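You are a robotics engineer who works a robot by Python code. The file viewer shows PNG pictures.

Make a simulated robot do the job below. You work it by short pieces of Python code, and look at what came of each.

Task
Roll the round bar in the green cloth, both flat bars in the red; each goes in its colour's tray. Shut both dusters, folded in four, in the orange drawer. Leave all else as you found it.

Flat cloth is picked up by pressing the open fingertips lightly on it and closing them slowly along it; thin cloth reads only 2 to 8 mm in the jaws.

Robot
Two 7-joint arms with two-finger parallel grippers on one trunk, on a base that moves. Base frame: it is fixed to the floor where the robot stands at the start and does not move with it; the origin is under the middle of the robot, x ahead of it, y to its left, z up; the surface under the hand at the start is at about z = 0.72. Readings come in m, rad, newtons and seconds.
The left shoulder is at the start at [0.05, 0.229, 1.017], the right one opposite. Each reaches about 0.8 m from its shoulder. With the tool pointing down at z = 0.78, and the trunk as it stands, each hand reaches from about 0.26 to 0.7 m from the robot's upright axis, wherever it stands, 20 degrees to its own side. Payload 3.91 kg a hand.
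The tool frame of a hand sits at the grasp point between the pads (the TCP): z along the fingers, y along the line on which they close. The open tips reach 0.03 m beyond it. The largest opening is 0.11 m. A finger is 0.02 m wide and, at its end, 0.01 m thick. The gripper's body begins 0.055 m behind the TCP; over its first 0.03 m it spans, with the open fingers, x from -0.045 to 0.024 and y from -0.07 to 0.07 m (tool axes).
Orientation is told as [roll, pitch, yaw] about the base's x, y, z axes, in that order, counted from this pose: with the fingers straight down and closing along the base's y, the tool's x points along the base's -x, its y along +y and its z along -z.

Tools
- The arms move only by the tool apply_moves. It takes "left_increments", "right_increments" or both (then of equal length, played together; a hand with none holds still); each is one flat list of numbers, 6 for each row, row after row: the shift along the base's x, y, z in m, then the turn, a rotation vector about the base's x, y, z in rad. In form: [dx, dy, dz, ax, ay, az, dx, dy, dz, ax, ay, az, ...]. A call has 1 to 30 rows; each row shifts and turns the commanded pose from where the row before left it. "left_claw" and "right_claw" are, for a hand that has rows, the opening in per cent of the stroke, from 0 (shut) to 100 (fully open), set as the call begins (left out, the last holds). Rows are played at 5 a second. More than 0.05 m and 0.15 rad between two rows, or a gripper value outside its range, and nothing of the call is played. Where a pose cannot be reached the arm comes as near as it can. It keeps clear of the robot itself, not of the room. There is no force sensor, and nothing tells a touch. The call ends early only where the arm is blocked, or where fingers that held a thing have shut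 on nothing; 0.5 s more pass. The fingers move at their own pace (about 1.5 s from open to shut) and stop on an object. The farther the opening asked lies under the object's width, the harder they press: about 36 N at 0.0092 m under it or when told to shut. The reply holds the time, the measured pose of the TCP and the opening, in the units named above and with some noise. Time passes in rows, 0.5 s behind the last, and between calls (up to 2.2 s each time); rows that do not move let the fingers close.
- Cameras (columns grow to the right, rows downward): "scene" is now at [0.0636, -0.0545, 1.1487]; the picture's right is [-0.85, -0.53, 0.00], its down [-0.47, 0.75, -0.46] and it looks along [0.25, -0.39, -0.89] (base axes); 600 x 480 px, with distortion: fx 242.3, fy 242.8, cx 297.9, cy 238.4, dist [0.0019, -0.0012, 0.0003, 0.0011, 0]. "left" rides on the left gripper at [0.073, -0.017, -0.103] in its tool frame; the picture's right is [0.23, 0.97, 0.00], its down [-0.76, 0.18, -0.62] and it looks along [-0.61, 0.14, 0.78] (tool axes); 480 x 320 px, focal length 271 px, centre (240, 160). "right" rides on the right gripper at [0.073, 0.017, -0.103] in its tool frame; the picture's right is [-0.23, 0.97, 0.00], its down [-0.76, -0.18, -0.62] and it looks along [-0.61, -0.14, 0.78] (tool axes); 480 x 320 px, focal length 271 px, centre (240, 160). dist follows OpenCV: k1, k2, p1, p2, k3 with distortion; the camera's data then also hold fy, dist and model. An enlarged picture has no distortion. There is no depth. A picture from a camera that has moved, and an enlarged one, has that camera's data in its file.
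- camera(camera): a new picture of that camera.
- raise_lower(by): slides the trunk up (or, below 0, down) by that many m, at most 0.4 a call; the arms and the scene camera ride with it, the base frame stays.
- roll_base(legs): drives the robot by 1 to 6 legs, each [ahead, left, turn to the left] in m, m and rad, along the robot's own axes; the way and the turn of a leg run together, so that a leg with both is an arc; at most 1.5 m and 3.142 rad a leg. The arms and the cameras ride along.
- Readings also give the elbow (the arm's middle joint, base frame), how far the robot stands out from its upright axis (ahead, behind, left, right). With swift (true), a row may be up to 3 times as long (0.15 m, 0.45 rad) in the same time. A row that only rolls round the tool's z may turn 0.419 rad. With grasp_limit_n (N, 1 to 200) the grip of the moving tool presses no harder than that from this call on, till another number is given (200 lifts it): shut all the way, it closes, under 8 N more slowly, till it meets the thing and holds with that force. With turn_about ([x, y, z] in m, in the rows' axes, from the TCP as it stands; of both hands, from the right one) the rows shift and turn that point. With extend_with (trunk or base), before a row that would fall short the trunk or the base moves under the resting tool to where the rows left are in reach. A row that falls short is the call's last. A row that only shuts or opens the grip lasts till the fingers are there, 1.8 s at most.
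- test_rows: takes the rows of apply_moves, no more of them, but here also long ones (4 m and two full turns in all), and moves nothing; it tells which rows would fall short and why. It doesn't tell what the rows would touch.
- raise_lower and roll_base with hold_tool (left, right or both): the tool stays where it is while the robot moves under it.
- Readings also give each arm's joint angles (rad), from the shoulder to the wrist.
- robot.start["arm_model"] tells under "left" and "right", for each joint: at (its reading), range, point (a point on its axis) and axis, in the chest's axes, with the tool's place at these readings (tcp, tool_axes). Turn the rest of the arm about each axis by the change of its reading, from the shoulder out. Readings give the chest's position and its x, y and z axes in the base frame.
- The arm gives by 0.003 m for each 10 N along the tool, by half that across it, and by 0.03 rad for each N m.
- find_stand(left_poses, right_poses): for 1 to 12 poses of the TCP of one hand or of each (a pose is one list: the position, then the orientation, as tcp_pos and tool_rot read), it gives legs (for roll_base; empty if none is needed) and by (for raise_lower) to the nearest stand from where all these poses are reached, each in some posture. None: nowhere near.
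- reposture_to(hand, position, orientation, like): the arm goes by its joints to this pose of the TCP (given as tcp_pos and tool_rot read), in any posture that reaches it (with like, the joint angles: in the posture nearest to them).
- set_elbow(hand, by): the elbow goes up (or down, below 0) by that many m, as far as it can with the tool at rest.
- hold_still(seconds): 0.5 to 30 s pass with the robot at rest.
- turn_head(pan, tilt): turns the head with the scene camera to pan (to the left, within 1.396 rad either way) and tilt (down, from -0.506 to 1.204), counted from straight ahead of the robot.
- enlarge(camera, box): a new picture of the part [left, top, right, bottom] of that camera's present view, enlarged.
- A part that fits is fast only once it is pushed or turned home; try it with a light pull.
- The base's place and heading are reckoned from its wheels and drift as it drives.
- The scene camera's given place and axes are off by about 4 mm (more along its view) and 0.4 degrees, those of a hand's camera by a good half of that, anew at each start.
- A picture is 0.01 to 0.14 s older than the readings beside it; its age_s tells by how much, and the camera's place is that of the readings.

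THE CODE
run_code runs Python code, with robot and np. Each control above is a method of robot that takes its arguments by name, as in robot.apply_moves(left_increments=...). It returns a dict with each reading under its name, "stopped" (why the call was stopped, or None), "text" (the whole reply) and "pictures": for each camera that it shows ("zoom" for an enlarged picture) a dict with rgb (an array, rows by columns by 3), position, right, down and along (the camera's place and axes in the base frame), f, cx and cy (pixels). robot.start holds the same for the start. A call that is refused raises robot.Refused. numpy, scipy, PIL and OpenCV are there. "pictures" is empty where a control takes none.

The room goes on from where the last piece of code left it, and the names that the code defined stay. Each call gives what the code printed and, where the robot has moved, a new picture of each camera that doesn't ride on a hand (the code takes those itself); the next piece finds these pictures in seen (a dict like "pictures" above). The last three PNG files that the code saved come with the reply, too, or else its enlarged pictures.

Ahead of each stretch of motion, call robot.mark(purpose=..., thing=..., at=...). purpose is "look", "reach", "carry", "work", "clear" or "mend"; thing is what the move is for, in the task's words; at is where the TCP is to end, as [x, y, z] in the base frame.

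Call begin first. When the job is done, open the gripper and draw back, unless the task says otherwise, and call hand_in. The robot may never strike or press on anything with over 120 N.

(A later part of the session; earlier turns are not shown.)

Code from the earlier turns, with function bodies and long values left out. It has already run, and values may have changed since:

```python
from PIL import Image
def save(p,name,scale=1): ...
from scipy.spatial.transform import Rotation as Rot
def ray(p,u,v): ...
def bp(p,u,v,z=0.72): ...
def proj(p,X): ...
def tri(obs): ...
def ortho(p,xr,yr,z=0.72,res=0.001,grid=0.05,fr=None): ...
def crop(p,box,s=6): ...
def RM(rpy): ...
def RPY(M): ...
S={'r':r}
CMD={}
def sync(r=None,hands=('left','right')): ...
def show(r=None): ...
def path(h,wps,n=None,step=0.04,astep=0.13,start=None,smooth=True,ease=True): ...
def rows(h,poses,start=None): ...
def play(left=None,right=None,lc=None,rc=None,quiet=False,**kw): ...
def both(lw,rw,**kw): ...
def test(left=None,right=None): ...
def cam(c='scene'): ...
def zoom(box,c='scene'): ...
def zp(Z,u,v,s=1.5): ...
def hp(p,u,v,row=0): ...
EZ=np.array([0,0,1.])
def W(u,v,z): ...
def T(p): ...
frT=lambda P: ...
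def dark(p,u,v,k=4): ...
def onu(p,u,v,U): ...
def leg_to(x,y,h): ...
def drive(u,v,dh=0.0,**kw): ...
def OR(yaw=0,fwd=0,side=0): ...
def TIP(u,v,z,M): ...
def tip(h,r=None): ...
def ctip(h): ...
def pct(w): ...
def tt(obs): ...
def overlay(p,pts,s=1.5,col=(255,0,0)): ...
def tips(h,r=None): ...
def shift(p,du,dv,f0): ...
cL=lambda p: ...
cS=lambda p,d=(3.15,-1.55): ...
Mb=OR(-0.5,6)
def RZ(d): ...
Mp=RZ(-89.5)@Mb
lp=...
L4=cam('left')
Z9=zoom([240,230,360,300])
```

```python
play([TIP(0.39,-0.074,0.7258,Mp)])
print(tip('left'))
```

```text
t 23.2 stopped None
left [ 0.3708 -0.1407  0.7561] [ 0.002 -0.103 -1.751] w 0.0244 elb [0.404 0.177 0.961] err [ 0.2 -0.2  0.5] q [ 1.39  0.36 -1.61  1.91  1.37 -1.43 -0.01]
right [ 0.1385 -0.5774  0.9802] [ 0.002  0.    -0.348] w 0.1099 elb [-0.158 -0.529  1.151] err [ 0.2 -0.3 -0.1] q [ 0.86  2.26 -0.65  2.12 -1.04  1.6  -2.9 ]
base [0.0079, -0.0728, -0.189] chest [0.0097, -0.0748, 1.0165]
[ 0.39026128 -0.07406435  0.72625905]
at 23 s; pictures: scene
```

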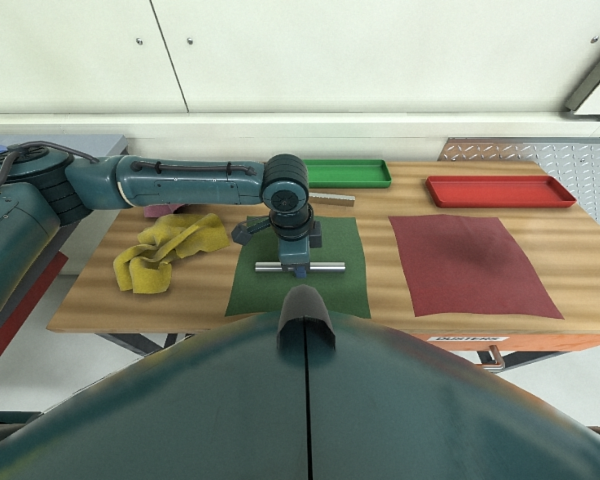

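```python
print([T(bp(*hp(cL(L4),*uv),0.718)).round(4) for uv in [(160,0),(180,140),(198,280),(735,425),(958,220)]])
robot.mark(purpose="clear",thing="round bar",at=list(TIP(0.39,-0.074,0.765,Mp)[0]))
play([CMD['left']],lc=pct(0.04),quiet=True)
M0=OR(0)
lw=[TIP(0.39,-0.072,0.762,Mp),TIP(0.345,-0.01,0.768,OR(-35)),TIP(0.312,0.018,0.738,M0)]
rw=[TIP(0.30,-0.36,0.86,OR(-5)),TIP(0.312,-0.175,0.738,M0)]
lp,rp=both(lw,rw)
print(len(lp),test(lp,rp))
Z9=zoom([240,230,360,300]); save(Z9,'a.png',1.5)
```

```text
[array([ 0.3018, -0.0413,  0.718 ]), array([ 0.3013, -0.0796,  0.718 ]), array([ 0.2999, -0.1362,  0.718 ]), array([ 0.539 , -0.1682,  0.718 ]), array([ 0.5453, -0.0484,  0.718 ])]
15 every row is in reach
at 24 s; pictures: scene, a.png
```

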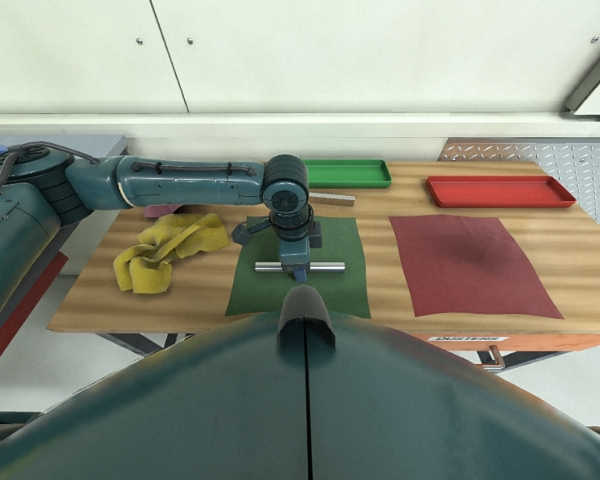

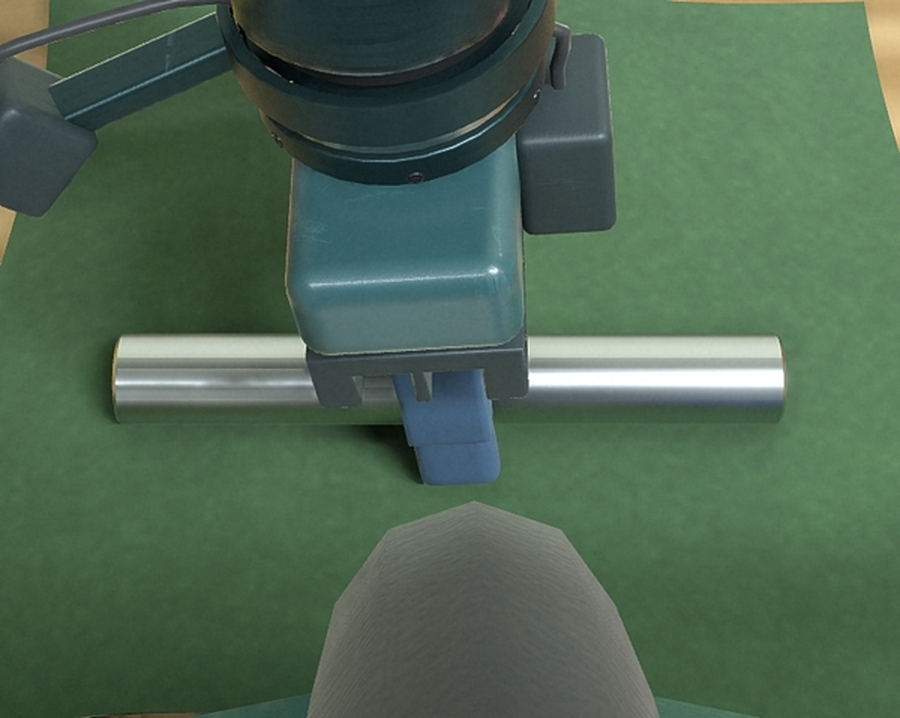

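```python
robot.mark(purpose="reach",thing="green cloth",at=list(TIP(0.312,0.018,0.717,M0)[0]))
play(lp,rp,rc=pct(0.04))
P9=cam()
def handpics(name='a.png',box=None):
    global LL,RR
    LL=cam('left') if box is None else zoom(box,'left'); RR=cam('right') if box is None else zoom(box,'right')
    im=np.concatenate([LL['rgb'],RR['rgb']],0)
    Image.fromarray(im).resize((960,1280),Image.LANCZOS).save(name)
handpics('a.png')
ZR=zoom([150,60,330,180],'right'); overlay(ZR,tips('right'),2).save('b.png')
Z9=zoom([180,200,420,360]); overlay(Z9,tips('right')+tips('left'),2).save('c.png')
```

```text
t 27.8 stopped None
left [ 0.3096 -0.0395  0.7673] [-0.002 -0.004 -0.178] w 0.0403 elb [0.385 0.252 0.956] err [-0.5 -0.5 -0.7] q [ 1.34  0.61 -1.59  2.32  1.33 -1.59  1.71]
right [ 0.275  -0.2296  0.7679] [ 0.002  0.004 -0.183] w 0.0406 elb [ 0.218 -0.522  0.914] err [-0.  -0.8 -0.1] q [ 1.15  0.65 -1.4   2.33 -1.86  1.73 -1.52]
base [0.0079, -0.0728, -0.189] chest [0.0093, -0.0747, 1.0159]
at 28 s; pictures: scene, a.png, b.png, c.png
```

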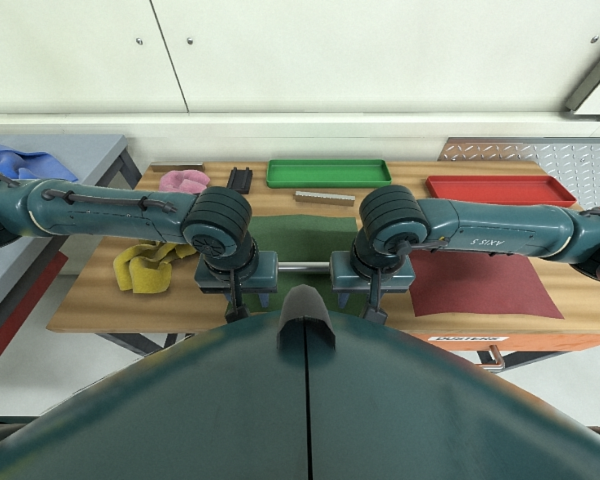

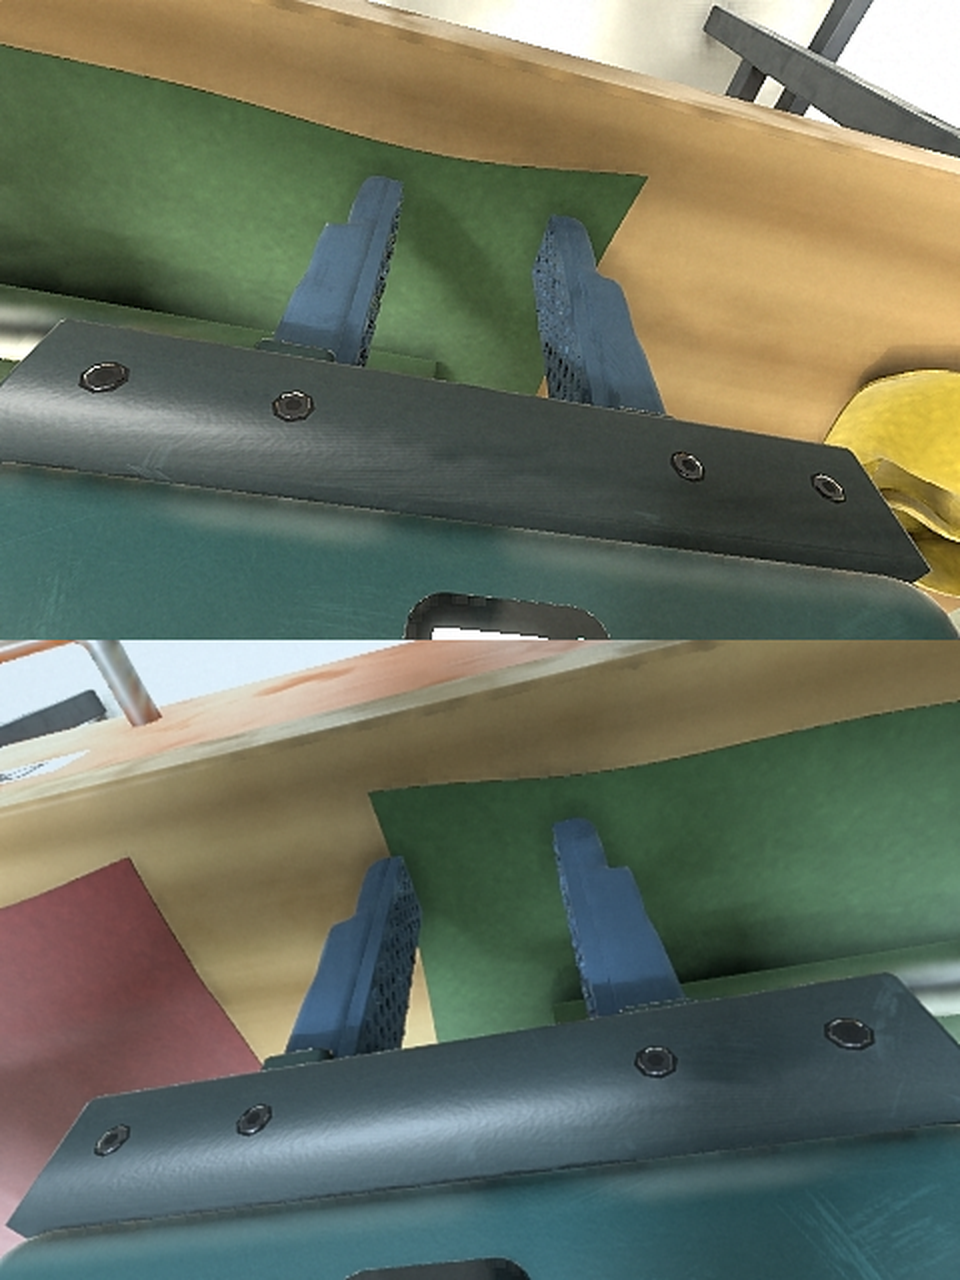

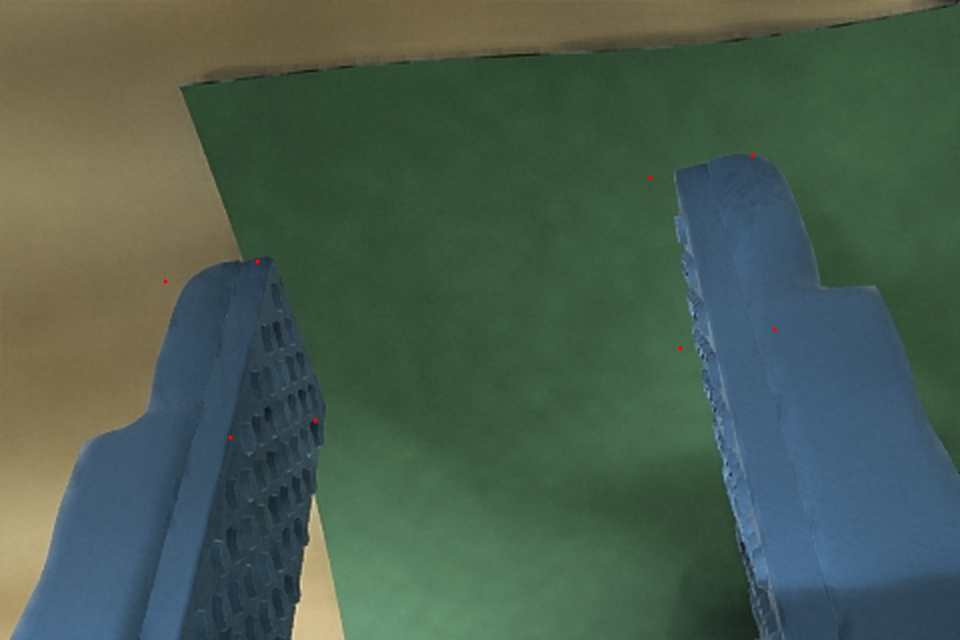

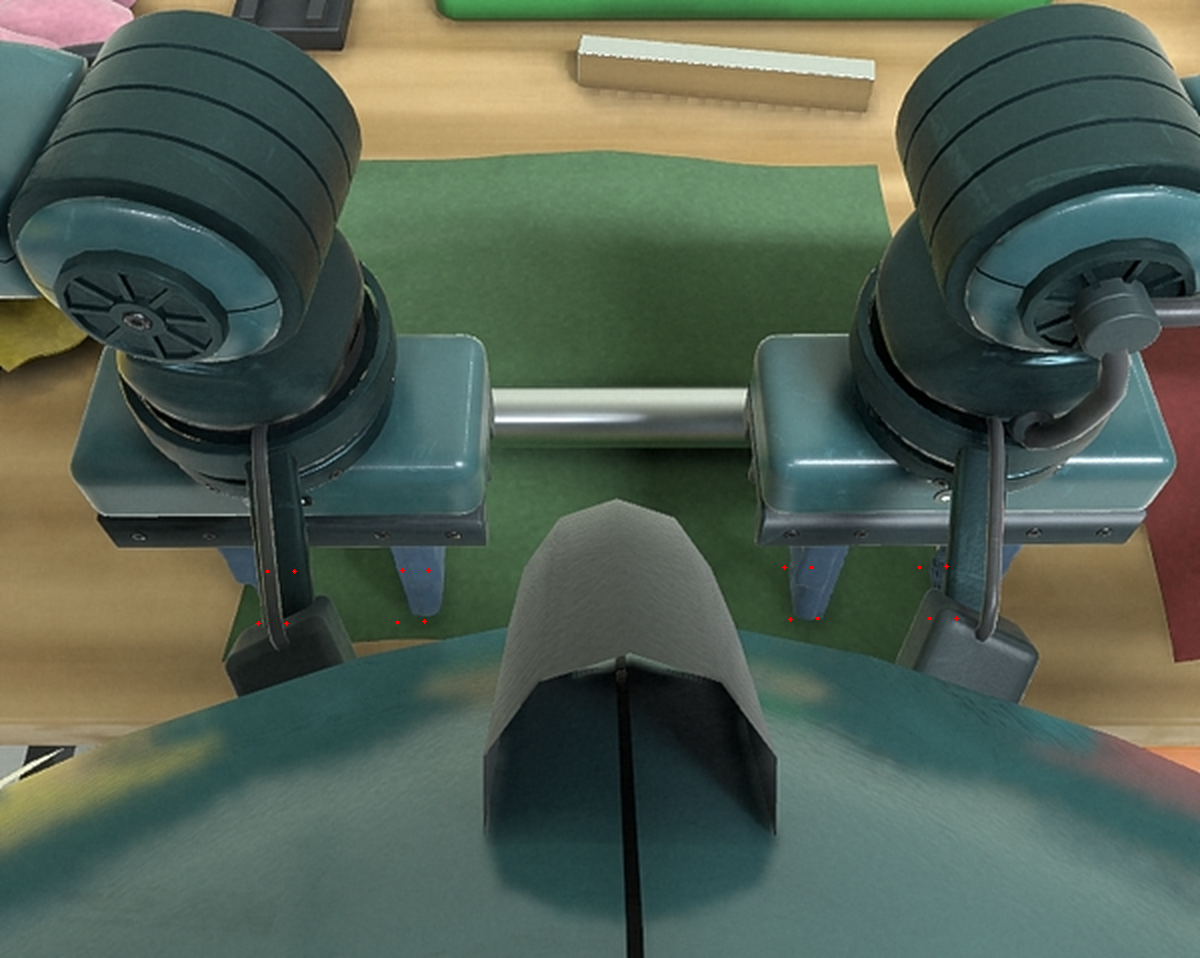

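```python
cR=lambda p: shift(p,3.6,-1.0,271)
print([T(bp(*hp(cL(LL),*uv),0.718)).round(4) for uv in [(647,177),(540,168),(400,148),(200,88),(0,47)]])
print([T(bp(*hp(cR(RR),*uv,1),0.719)).round(4) for uv in [(369,792),(480,781),(600,772),(800,732),(958,702)]])
play(*both([TIP(0.311,0.018,0.719,M0)],[TIP(0.309,-0.171,0.720,M0)],step=0.008))
print(tip('left'),tip('right'))
```

```text
[array([0.2927, 0.0662, 0.718 ]), array([0.2974, 0.0345, 0.718 ]), array([ 0.3009, -0.0063,  0.718 ]), array([ 0.297 , -0.0608,  0.718 ]), array([ 0.2984, -0.1099,  0.718 ])]
[array([ 0.2891, -0.2046,  0.719 ]), array([ 0.2932, -0.1727,  0.719 ]), array([ 0.2985, -0.1392,  0.719 ]), array([ 0.2999, -0.0856,  0.719 ]), array([ 0.3014, -0.0463,  0.719 ])]
t 29.3 stopped None
left [ 0.3089 -0.039   0.7487] [ 0.    -0.003 -0.18 ] w 0.0403 elb [0.382 0.252 0.946] err [-0.2 -0.2 -0.3] q [ 1.31  0.61 -1.62  2.3   1.27 -1.57  1.7 ]
right [ 0.2729 -0.2246  0.7509] [-0.002  0.    -0.183] w 0.0396 elb [ 0.218 -0.518  0.905] err [ 0.1 -0.3  0.9] q [ 1.12  0.63 -1.43  2.32 -1.92  1.72 -1.51]
base [0.0079, -0.0728, -0.189] chest [0.0092, -0.0746, 1.016]
[0.31093419 0.01777941 0.71870013] [ 0.30916868 -0.17133255  0.72090006]
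at 29 s; pictures: scene
```

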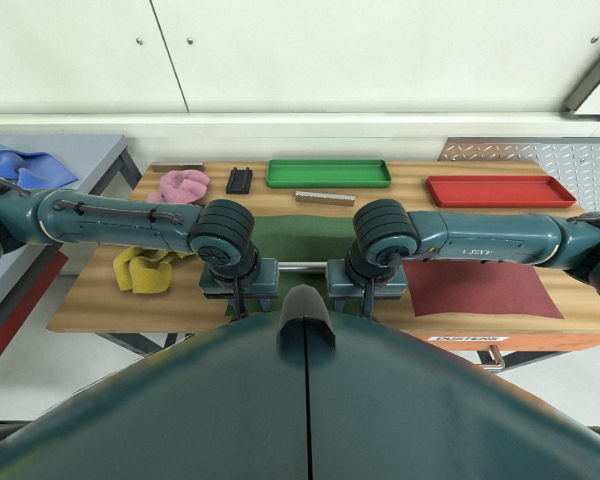

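```python
play([TIP(0.311,0.018,0.7162,M0)],[TIP(0.309,-0.171,0.7197,M0)])
print(tip('left'),tip('right'))
```

```text
t 29.6 stopped None
left [ 0.3089 -0.0391  0.7486] [ 0.    -0.005 -0.18 ] w 0.0403 elb [0.382 0.252 0.946] err [-0.2 -0.3  2.4] q [ 1.31  0.61 -1.62  2.3   1.27 -1.57  1.7 ]
right [ 0.2728 -0.2245  0.7509] [-0.002  0.    -0.183] w 0.0396 elb [ 0.218 -0.518  0.905] err [ 0.  -0.2  1.2] q [ 1.12  0.63 -1.44  2.32 -1.93  1.71 -1.51]
base [0.0079, -0.0727, -0.189] chest [0.0089, -0.0746, 1.016]
[0.31101236 0.01768124 0.71860037] [ 0.30905217 -0.17125239  0.72090006]
at 30 s; pictures: scene
```

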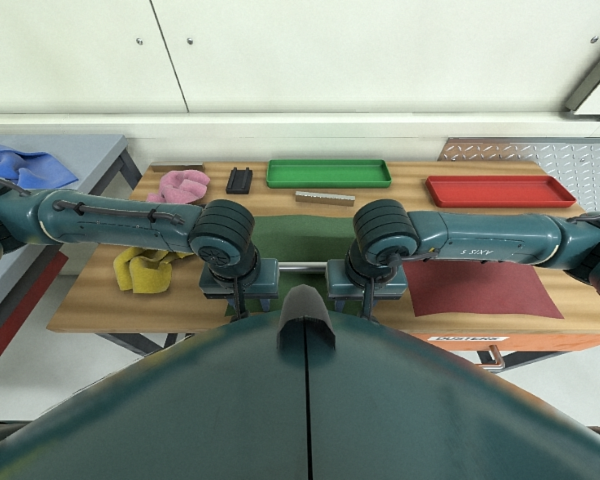

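```python
robot.mark(purpose="work",thing="green cloth",at=list(TIP(0.311,0.0,0.7174,M0)[0]))
for k,w in enumerate((0.03,0.02,0.01,0.0)):
    d=0.0048*(k+1)
    play([TIP(0.311,0.018-d,0.7174,M0)],[TIP(0.309,-0.171+d,0.7197,M0)],lc=pct(w),rc=pct(w),quiet=True)
    print(S['r']['t'],S['r']['left_gripper_width'],S['r']['right_gripper_width'])
show()
handpics('a.png',[90,20,390,220])
```

```text
30.6 0.0294 0.0297
31.5 0.0195 0.0198
32.2 0.0092 0.0096
33.0 0.0056 0.002
t 33.0 stopped None
left [ 0.306  -0.0584  0.7486] [ 0.003  0.002 -0.185] w 0.0056 elb [0.389 0.23  0.942] err [ 0.4 -0.7  1.2] q [ 1.3   0.53 -1.62  2.26  1.28 -1.58  1.73]
right [ 0.2758 -0.2061  0.7508] [ 0.001 -0.003 -0.185] w 0.002 elb [ 0.231 -0.501  0.901] err [-0.5 -0.7  1.1] q [ 1.13  0.56 -1.44  2.29 -1.93  1.72 -1.47]
base [0.0079, -0.0728, -0.189] chest [0.0091, -0.0746, 1.0159]
at 33 s; pictures: scene, a.png
```

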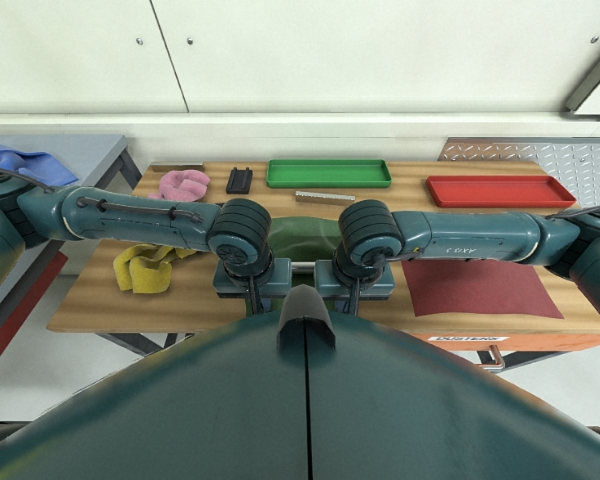

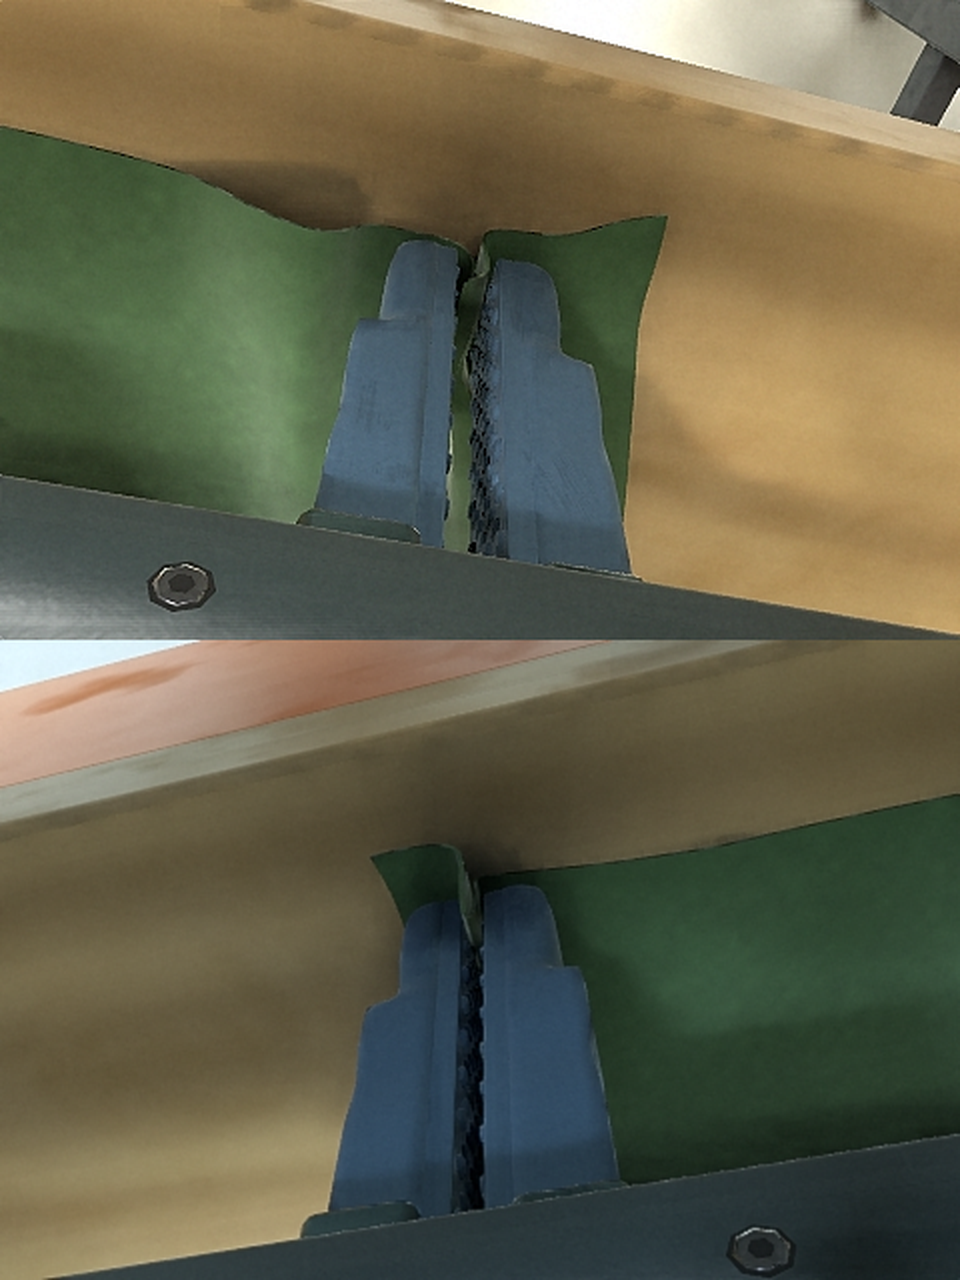

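```python
def flap(v,dz,lean):
    return [TIP(0.325,v,0.752+dz,OR(0,-0.1*lean)),TIP(0.362,v,0.772+dz,OR(0,-0.4*lean)),TIP(0.402,v,0.762+dz,OR(0,-0.8*lean)),TIP(0.43,v,0.731+dz,OR(0,-lean))]
for lean in (30,40,50,60):
    lp,rp=both(flap(0.004,0,lean),flap(-0.157,0.002,lean),step=0.02,astep=0.12)
    print(lean,len(lp),test(lp,rp)[:400])
```

```text
30 10 every row is in reach
40 11 every row is in reach
50 11 every row is in reach
60 12 every row is in reach
at 33 s; pictures: scene
```

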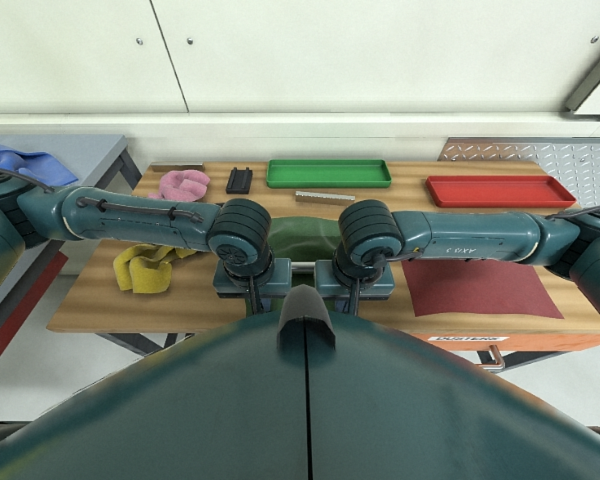

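```python
lp,rp=both(flap(0.004,0.001,55),flap(-0.157,0.003,55),step=0.018,astep=0.11)
robot.mark(purpose="work",thing="green cloth",at=list(lp[-1][0]))
play(lp,rp)
Z9=zoom([200,190,400,330]); save(Z9,'b.png',1.6)
handpics('a.png')
```

```text
t 36.2 stopped None
left [ 0.4475 -0.0786  0.7494] [ 0.003  0.953 -0.176] w 0.0056 elb [0.402 0.101 0.95 ] err [-0.2  0.1  0.2] q [ 1.37  0.12 -1.79  0.79  2.21 -2.    0.74]
right [ 0.4189 -0.2373  0.7518] [-0.005  0.957 -0.189] w 0.002 elb [ 0.312 -0.383  0.956] err [ 0.4 -0.3  0.6] q [ 1.39  0.12 -1.83  0.79 -0.9   2.   -2.43]
base [0.0079, -0.0728, -0.189] chest [0.0093, -0.0747, 1.0161]
at 36 s; pictures: scene, b.png, a.png
```

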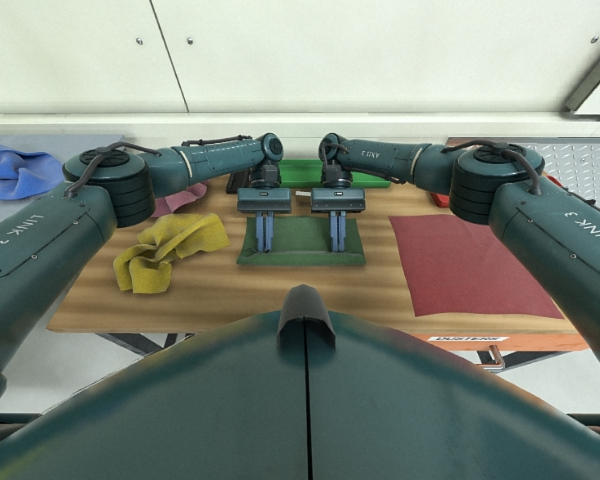

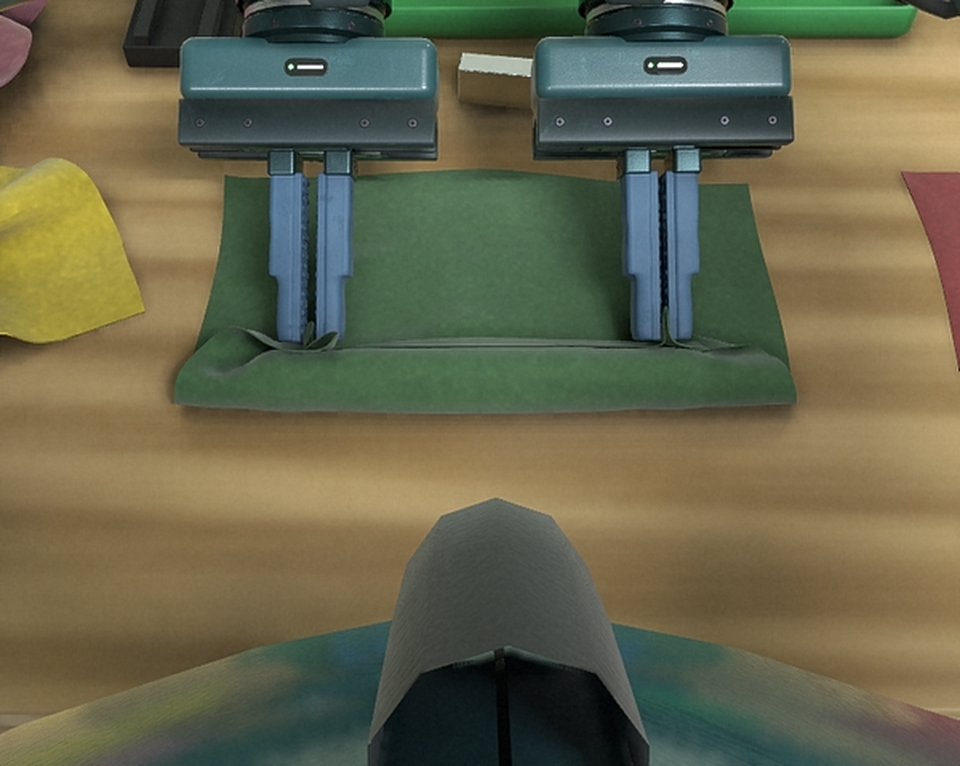

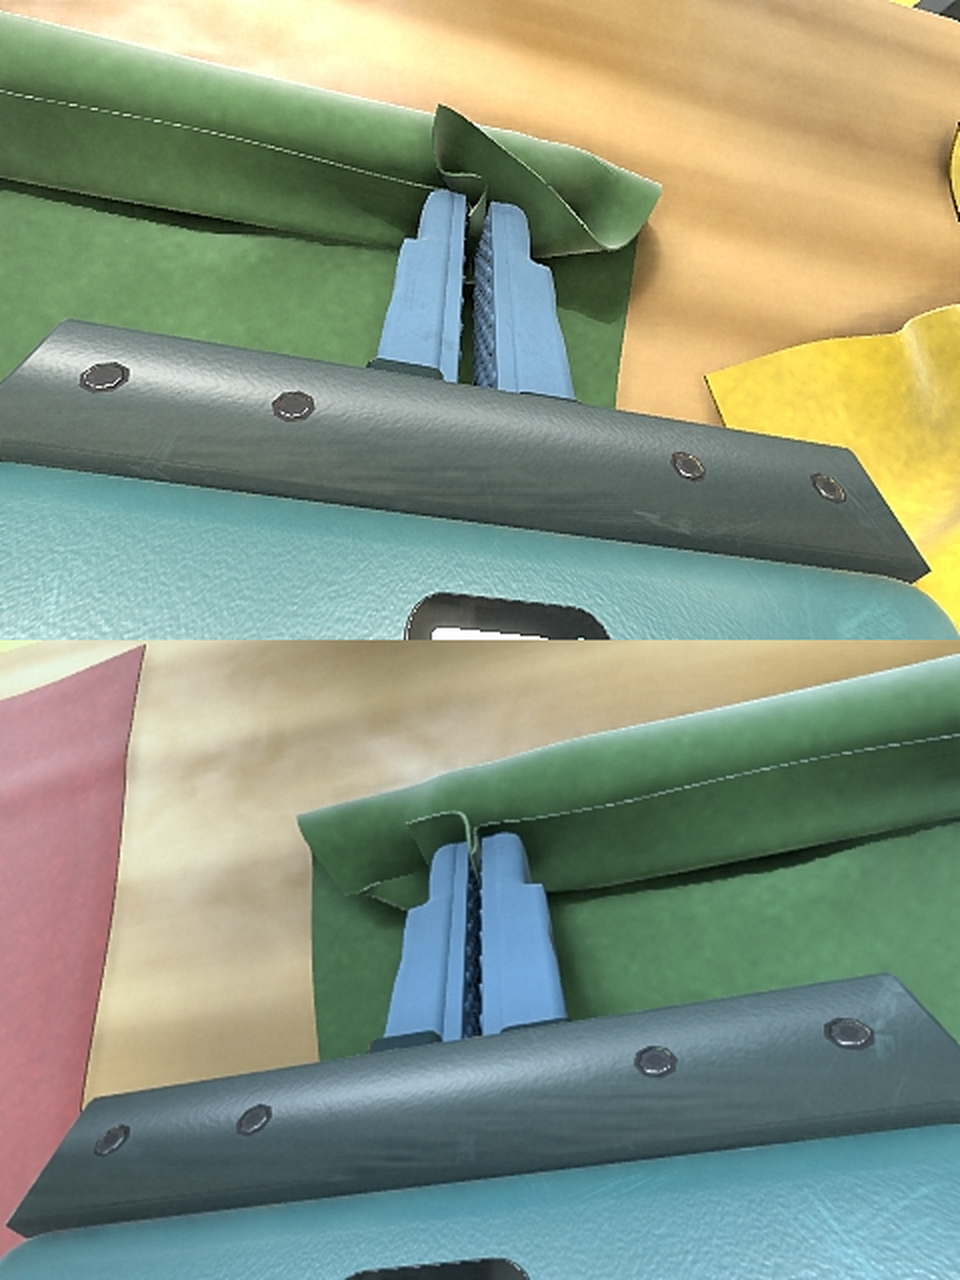

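```python
robot.mark(purpose="clear",thing="green cloth",at=list(TIP(0.45,0.06,0.80,OR(0,-15))[0]))
play([CMD['left']],[CMD['right']],lc=pct(0.028),rc=pct(0.028),quiet=True)
lp,rp=both([TIP(0.452,0.006,0.742,OR(0,-50)),TIP(0.44,0.06,0.80,OR(0,-15))],[TIP(0.452,-0.159,0.744,OR(0,-50)),TIP(0.42,-0.17,0.79,OR(0,-10))],step=0.025)
play(lp,rp)
Z9=zoom([200,190,400,330]); save(Z9,'b.png',1.6)
handpics('a.png')
```

```text
t 43.5 stopped None
left [ 0.4508 -0.0225  0.8287] [ 0.002  0.257 -0.179] w 0.0284 elb [0.391 0.247 1.049] err [-0.4 -0.1 -0.3] q [ 1.7   0.6  -1.76  1.7   1.89 -1.57  1.08]
right [ 0.3875 -0.245   0.8192] [-0.002  0.175 -0.181] w 0.0281 elb [ 0.258 -0.498  1.064] err [ 0.3 -0.6 -0.3] q [ 1.76  0.53 -1.84  1.81 -1.29  1.43 -1.93]
base [0.0079, -0.0728, -0.189] chest [0.0096, -0.0748, 1.0186]
at 43 s; pictures: scene, b.png, a.png
```

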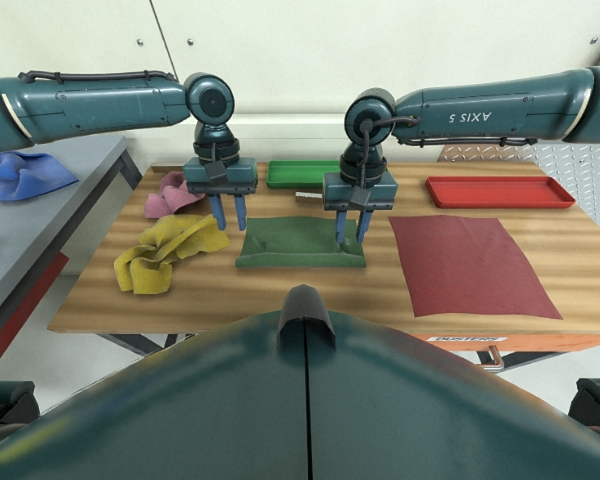

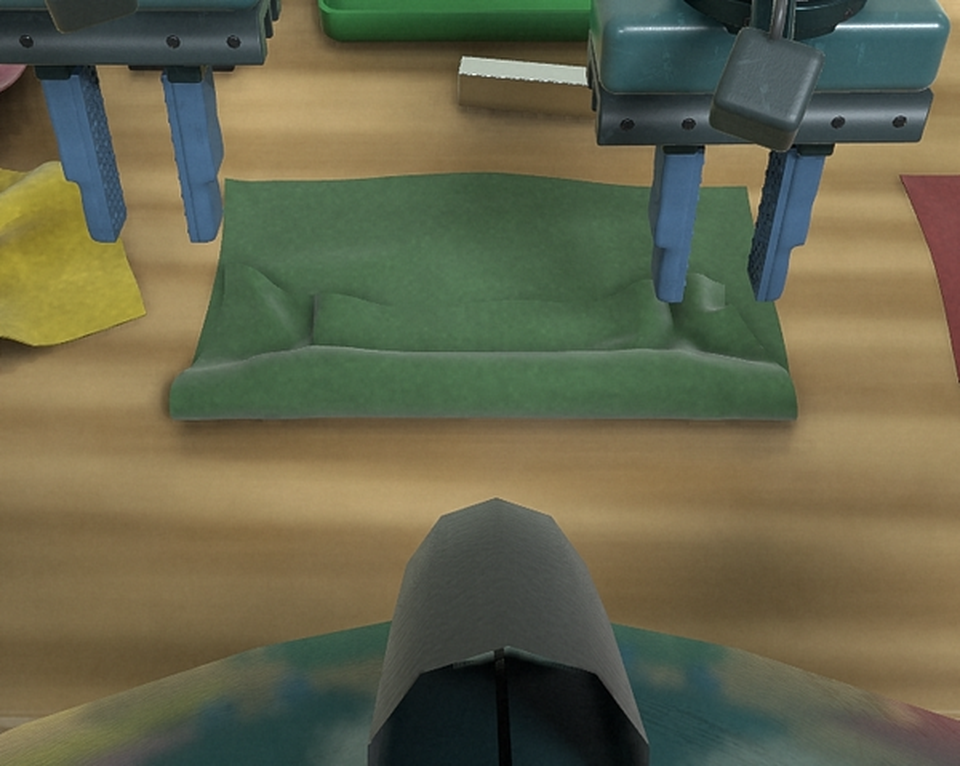

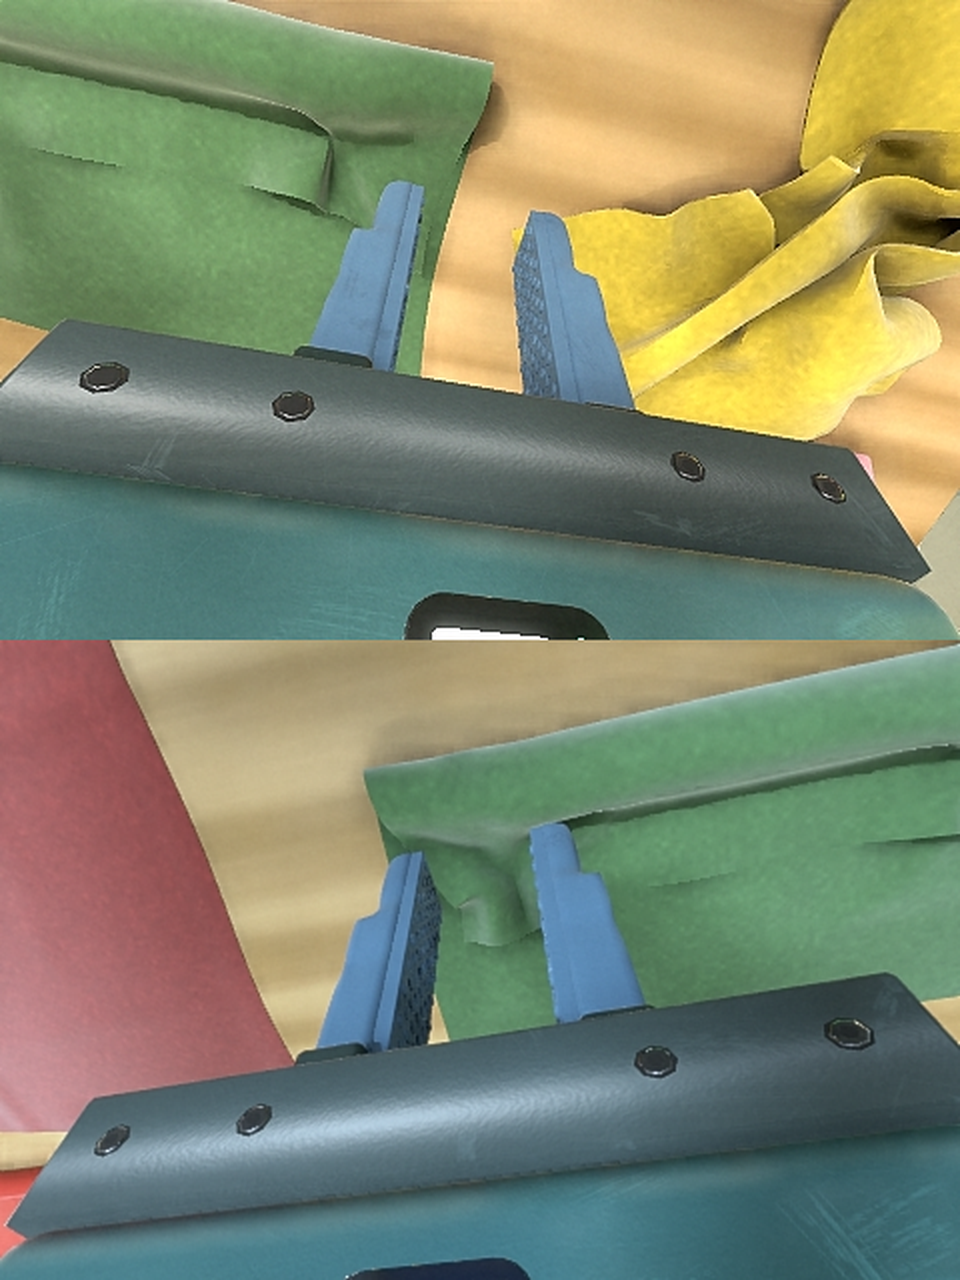

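```python
def cyl(p,u1,v1,u2,v2,z0=0.72):
    # circle resting on the table, tangent to two rays (table u-z plane)
    o,d1=ray(p,u1,v1);o,d2=ray(p,u2,v2)
    o=T(o);d1=T(d1);d2=T(d2)
    a1=np.arctan2(d1[2],d1[0]);a2=np.arctan2(d2[2],d2[0]);am=(a1+a2)/2;h=abs(a1-a2)/2
    D=(o[2]-z0)/(-np.sin(am)+np.sin(h))
    return round(o[0]+D*np.cos(am),4),round(2*D*np.sin(h),4)
for x,(a,b) in ((330,(420,346)),(500,(419,351)),(650,(420,350))):
    p,u1,v1=zp(Z9,x,a,1.6);p,u2,v2=zp(Z9,x,b,1.6); print(cyl(p,u1,v1,u2,v2),T(bp(p,u1,v1,0.735)).round(3))
print([T(bp(*zp(Z9,*uv,1.6),0.722)).round(3) for uv in [(330,293),(500,300),(650,281),(225,179),(480,172),(747,187)]])
Image.fromarray(np.concatenate([ortho(cL(LL),(0.34,0.58),(-0.25,0.1),z=0.73,res=0.0004,grid=0.02,fr=frT),ortho(cR(RR),(0.34,0.58),(-0.25,0.1),z=0.73,res=0.0004,grid=0.02,fr=frT)])).save('a.png')
```

```text
(np.float64(0.4093), np.float64(0.0323)) [ 0.391 -0.013  0.735]
(np.float64(0.4087), np.float64(0.0297)) [ 0.391 -0.086  0.735]
(np.float64(0.4081), np.float64(0.0305)) [ 0.39  -0.151  0.735]
[array([ 0.47 , -0.007,  0.722]), array([ 0.465, -0.088,  0.722]), array([ 0.477, -0.161,  0.722]), array([0.545, 0.053, 0.722]), array([ 0.55 , -0.079,  0.722]), array([ 0.538, -0.217,  0.722])]
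at 43 s; pictures: a.png
```

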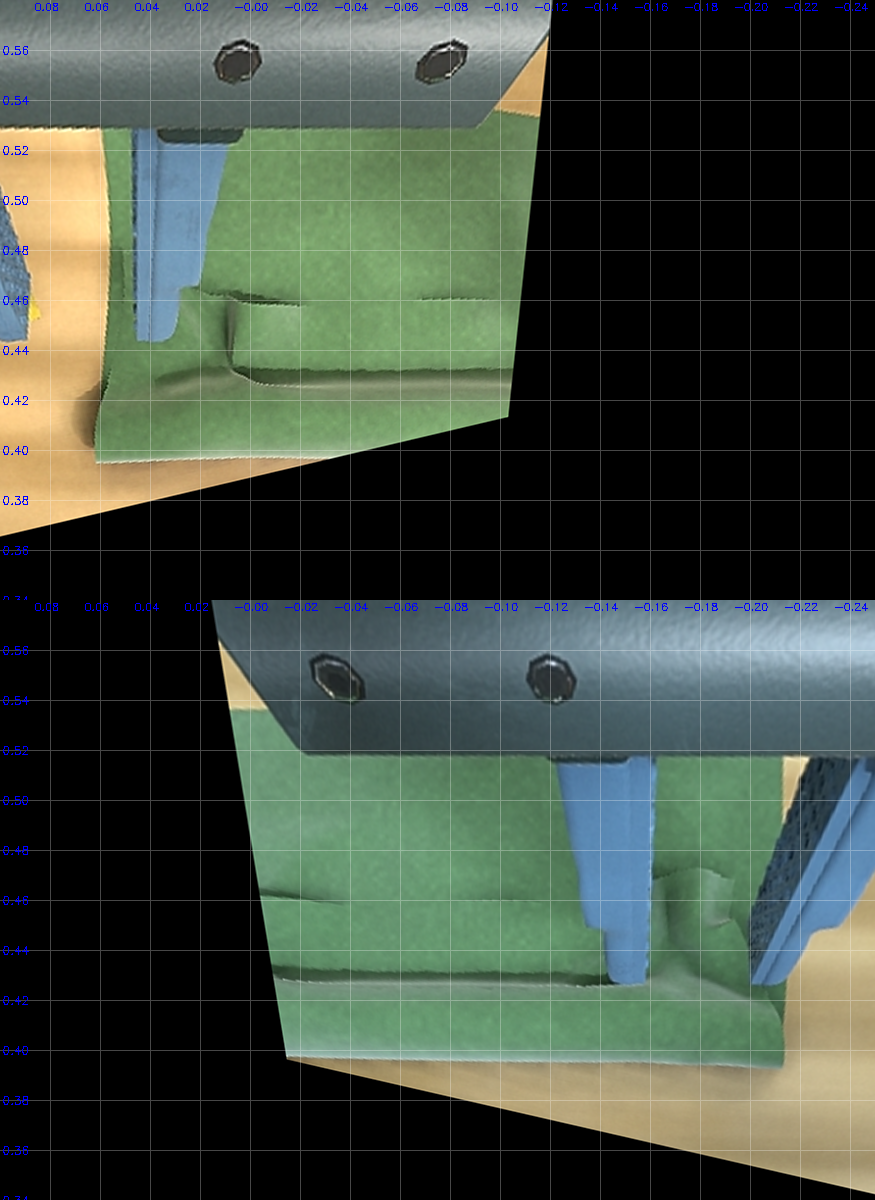

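```python
def stroke(uc,r,zt,v,a0=35,a1=-30,hw=0.0085,press=0.0013,ds=0.0045,dv=0):
    """fingertip path (tip centre) that rolls a cylinder of radius r at uc; zt = table height in that arm's frame"""
    a0,a1=np.deg2rad(a0),np.deg2rad(a1)
    tot=r*(a0-a1)+2*hw; out=[]
    for s in np.linspace(0,tot,int(np.ceil(tot/ds))+1):
        if s<r*a0: a=a0-s/r; off=hw
        elif s<r*a0+2*hw: a=0; off=hw-(s-r*a0)
        else: a=-(s-r*a0-2*hw)/r; off=-hw
        out.append((uc+s-r*np.sin(a)-off,v,zt+r+r*np.cos(a)-press))
    return out,uc+tot
st,ue=stroke(0.410,0.0138,0.7200,-0.074)
print(np.round(st,4),ue)
lp,rp=both([TIP(0.45,0.15,0.83,OR(0,0))],[TIP(0.398,-0.09,0.775,M0),TIP(st[0][0],st[0][1],0.753,M0)],step=0.025)
robot.mark(purpose="reach",thing="green cloth with the round bar",at=list(TIP(*st[0],M0)[0]))
play(lp,rp,rc=pct(0.085),quiet=True)
play(None,path('right',[TIP(*st[0],M0)],n=2))
print(tip('right'))
handpics('a.png')
```

```text
[[ 0.3936 -0.074   0.7438]
 [ 0.4013 -0.074   0.7456]
 [ 0.4094 -0.074   0.7463]
 [ 0.4176 -0.074   0.7463]
 [ 0.4257 -0.074   0.7463]
 [ 0.4339 -0.074   0.7463]
 [ 0.4421 -0.074   0.7463]
 [ 0.4502 -0.074   0.7459]
 [ 0.4581 -0.074   0.7445]] 0.4426556033903891
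t 45.7 stopped None
left [0.4691 0.0656 0.8595] [-0.002 -0.003 -0.181] w 0.0284 elb [0.338 0.337 1.063] err [-0.7 -0.1 -0.5] q [ 1.82  0.93 -1.77  1.95  1.71 -1.51  1.01]
right [ 0.3738 -0.1443  0.7737] [ 0.     0.002 -0.183] w 0.0851 elb [ 0.303 -0.421  1.056] err [ 0.2 -0.  -0.1] q [ 1.72  0.25 -1.9   1.86 -1.51  1.25 -1.57]
base [0.0079, -0.0728, -0.189] chest [0.0091, -0.0748, 1.0173]
[ 0.39373772 -0.07397491  0.74370006]
at 46 s; pictures: scene, a.png
```

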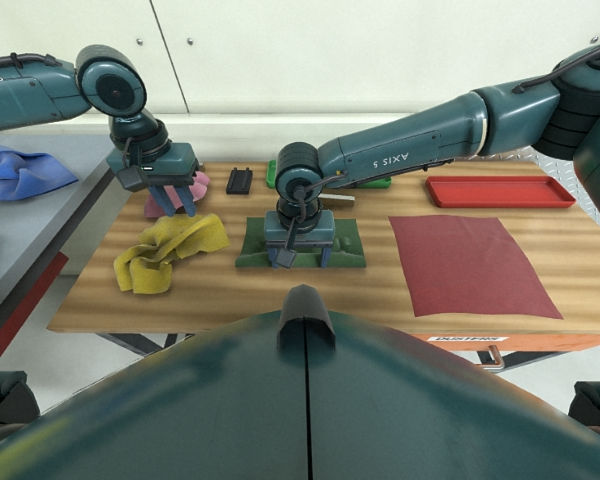

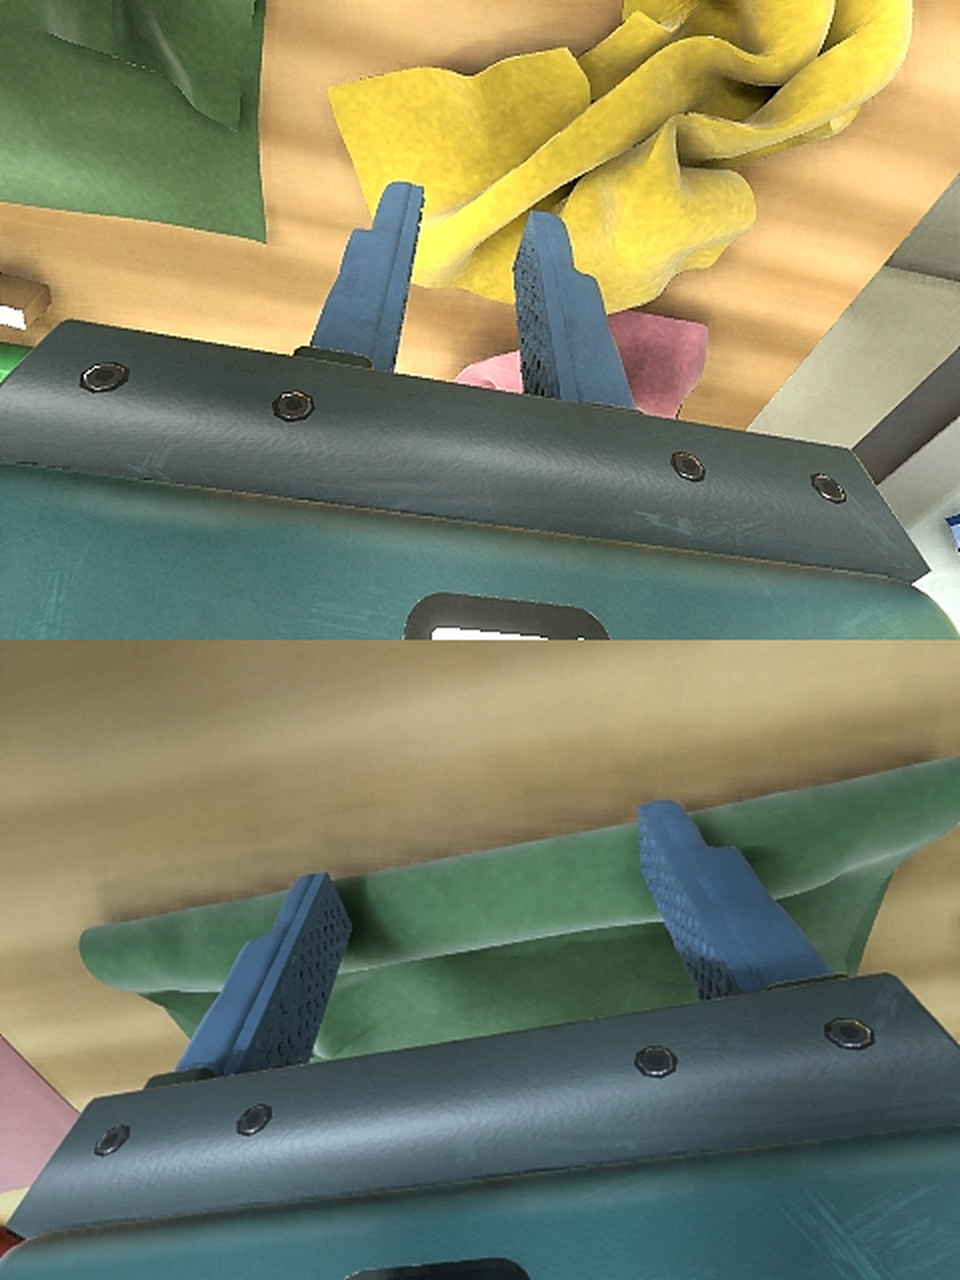

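```python
robot.mark(purpose="work",thing="roll the round bar in the green cloth",at=list(TIP(*st[-1],M0)[0]))
play(None,[TIP(*p,M0) for p in st[1:4]])
print(tip('right'))
def rollpos(p,pts,row=1,z0=0.72):
    for (x1,y1,x2,y2) in pts:
        a=hp(p,x1,y1,row);b=hp(p,x2,y2,row); print(cyl(p,a[1],a[2],b[1],b[2],z0),T(bp(*a,0.735)).round(3))
rollpos(cR(RR),[(480,850,488,945)])
RR=cam('right'); save(RR,'a.png',2)
```

```text
t 46.9 stopped None
left [0.4691 0.0655 0.8595] [-0.002 -0.003 -0.181] w 0.0284 elb [0.338 0.336 1.063] err [-0.7 -0.2 -0.5] q [ 1.82  0.93 -1.77  1.95  1.71 -1.51  1.01]
right [ 0.3973 -0.1491  0.7766] [ 0.     0.003 -0.183] w 0.0851 elb [ 0.303 -0.421  1.054] err [ 0.1 -0.5  0.3] q [ 1.71  0.24 -1.89  1.77 -1.48  1.27 -1.65]
base [0.0079, -0.0728, -0.189] chest [0.009, -0.0748, 1.0173]
[ 0.4176887  -0.07442483  0.74660013]
(np.float64(0.4072), np.float64(0.029)) [ 0.391 -0.075  0.735]
at 47 s; pictures: scene, a.png
```

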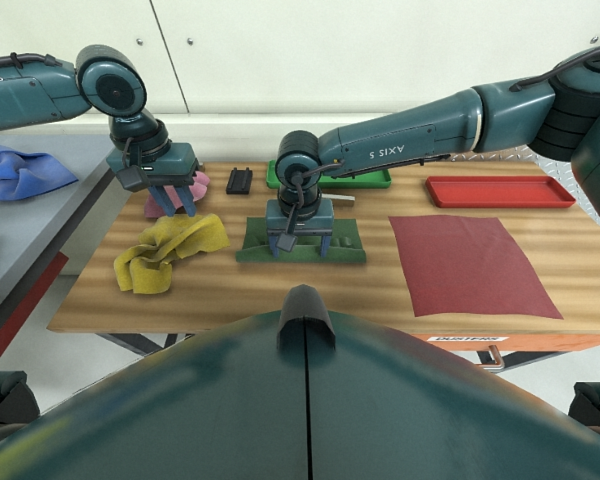

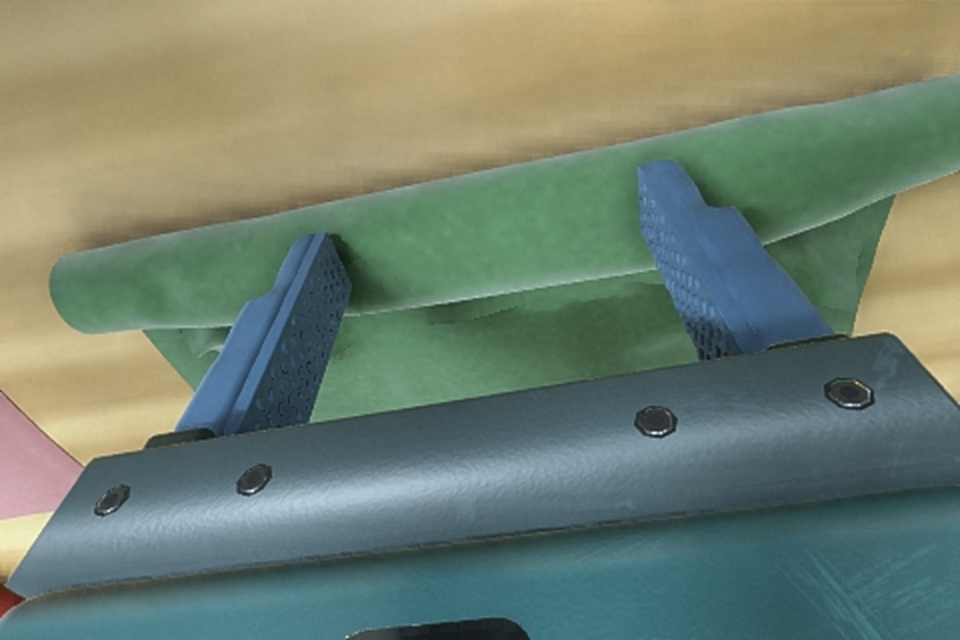

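```python
rollpos(cR(RR),[(480,176,495,293)],row=0)
pts=[(0.424,0.7456),(0.432,0.7456),(0.440,0.7457),(0.447,0.7456),(0.453,0.7448),(0.457,0.744)]
play(None,[TIP(u,-0.074,z,M0) for u,z in pts])
print(tip('right'))
RR=cam('right'); save(RR,'a.png',2)
Z9=zoom([200,190,400,330]); save(Z9,'b.png',1.6)
```

```text
(np.float64(0.4236), np.float64(0.0347)) [ 0.406 -0.073  0.735]
t 48.5 stopped None
left [0.469  0.0655 0.8595] [ 0.    -0.003 -0.181] w 0.0284 elb [0.338 0.336 1.063] err [-0.8 -0.2 -0.5] q [ 1.82  0.93 -1.77  1.95  1.71 -1.51  1.01]
right [ 0.4362 -0.1565  0.7755] [ 0.003  0.004 -0.183] w 0.0851 elb [ 0.306 -0.416  1.047] err [ 0.3 -0.7  1.5] q [ 1.69  0.23 -1.87  1.62 -1.46  1.29 -1.79]
base [0.0079, -0.0728, -0.189] chest [0.0089, -0.0748, 1.0173]
[ 0.45725578 -0.07454315  0.74550037]
at 48 s; pictures: scene, a.png, b.png
```

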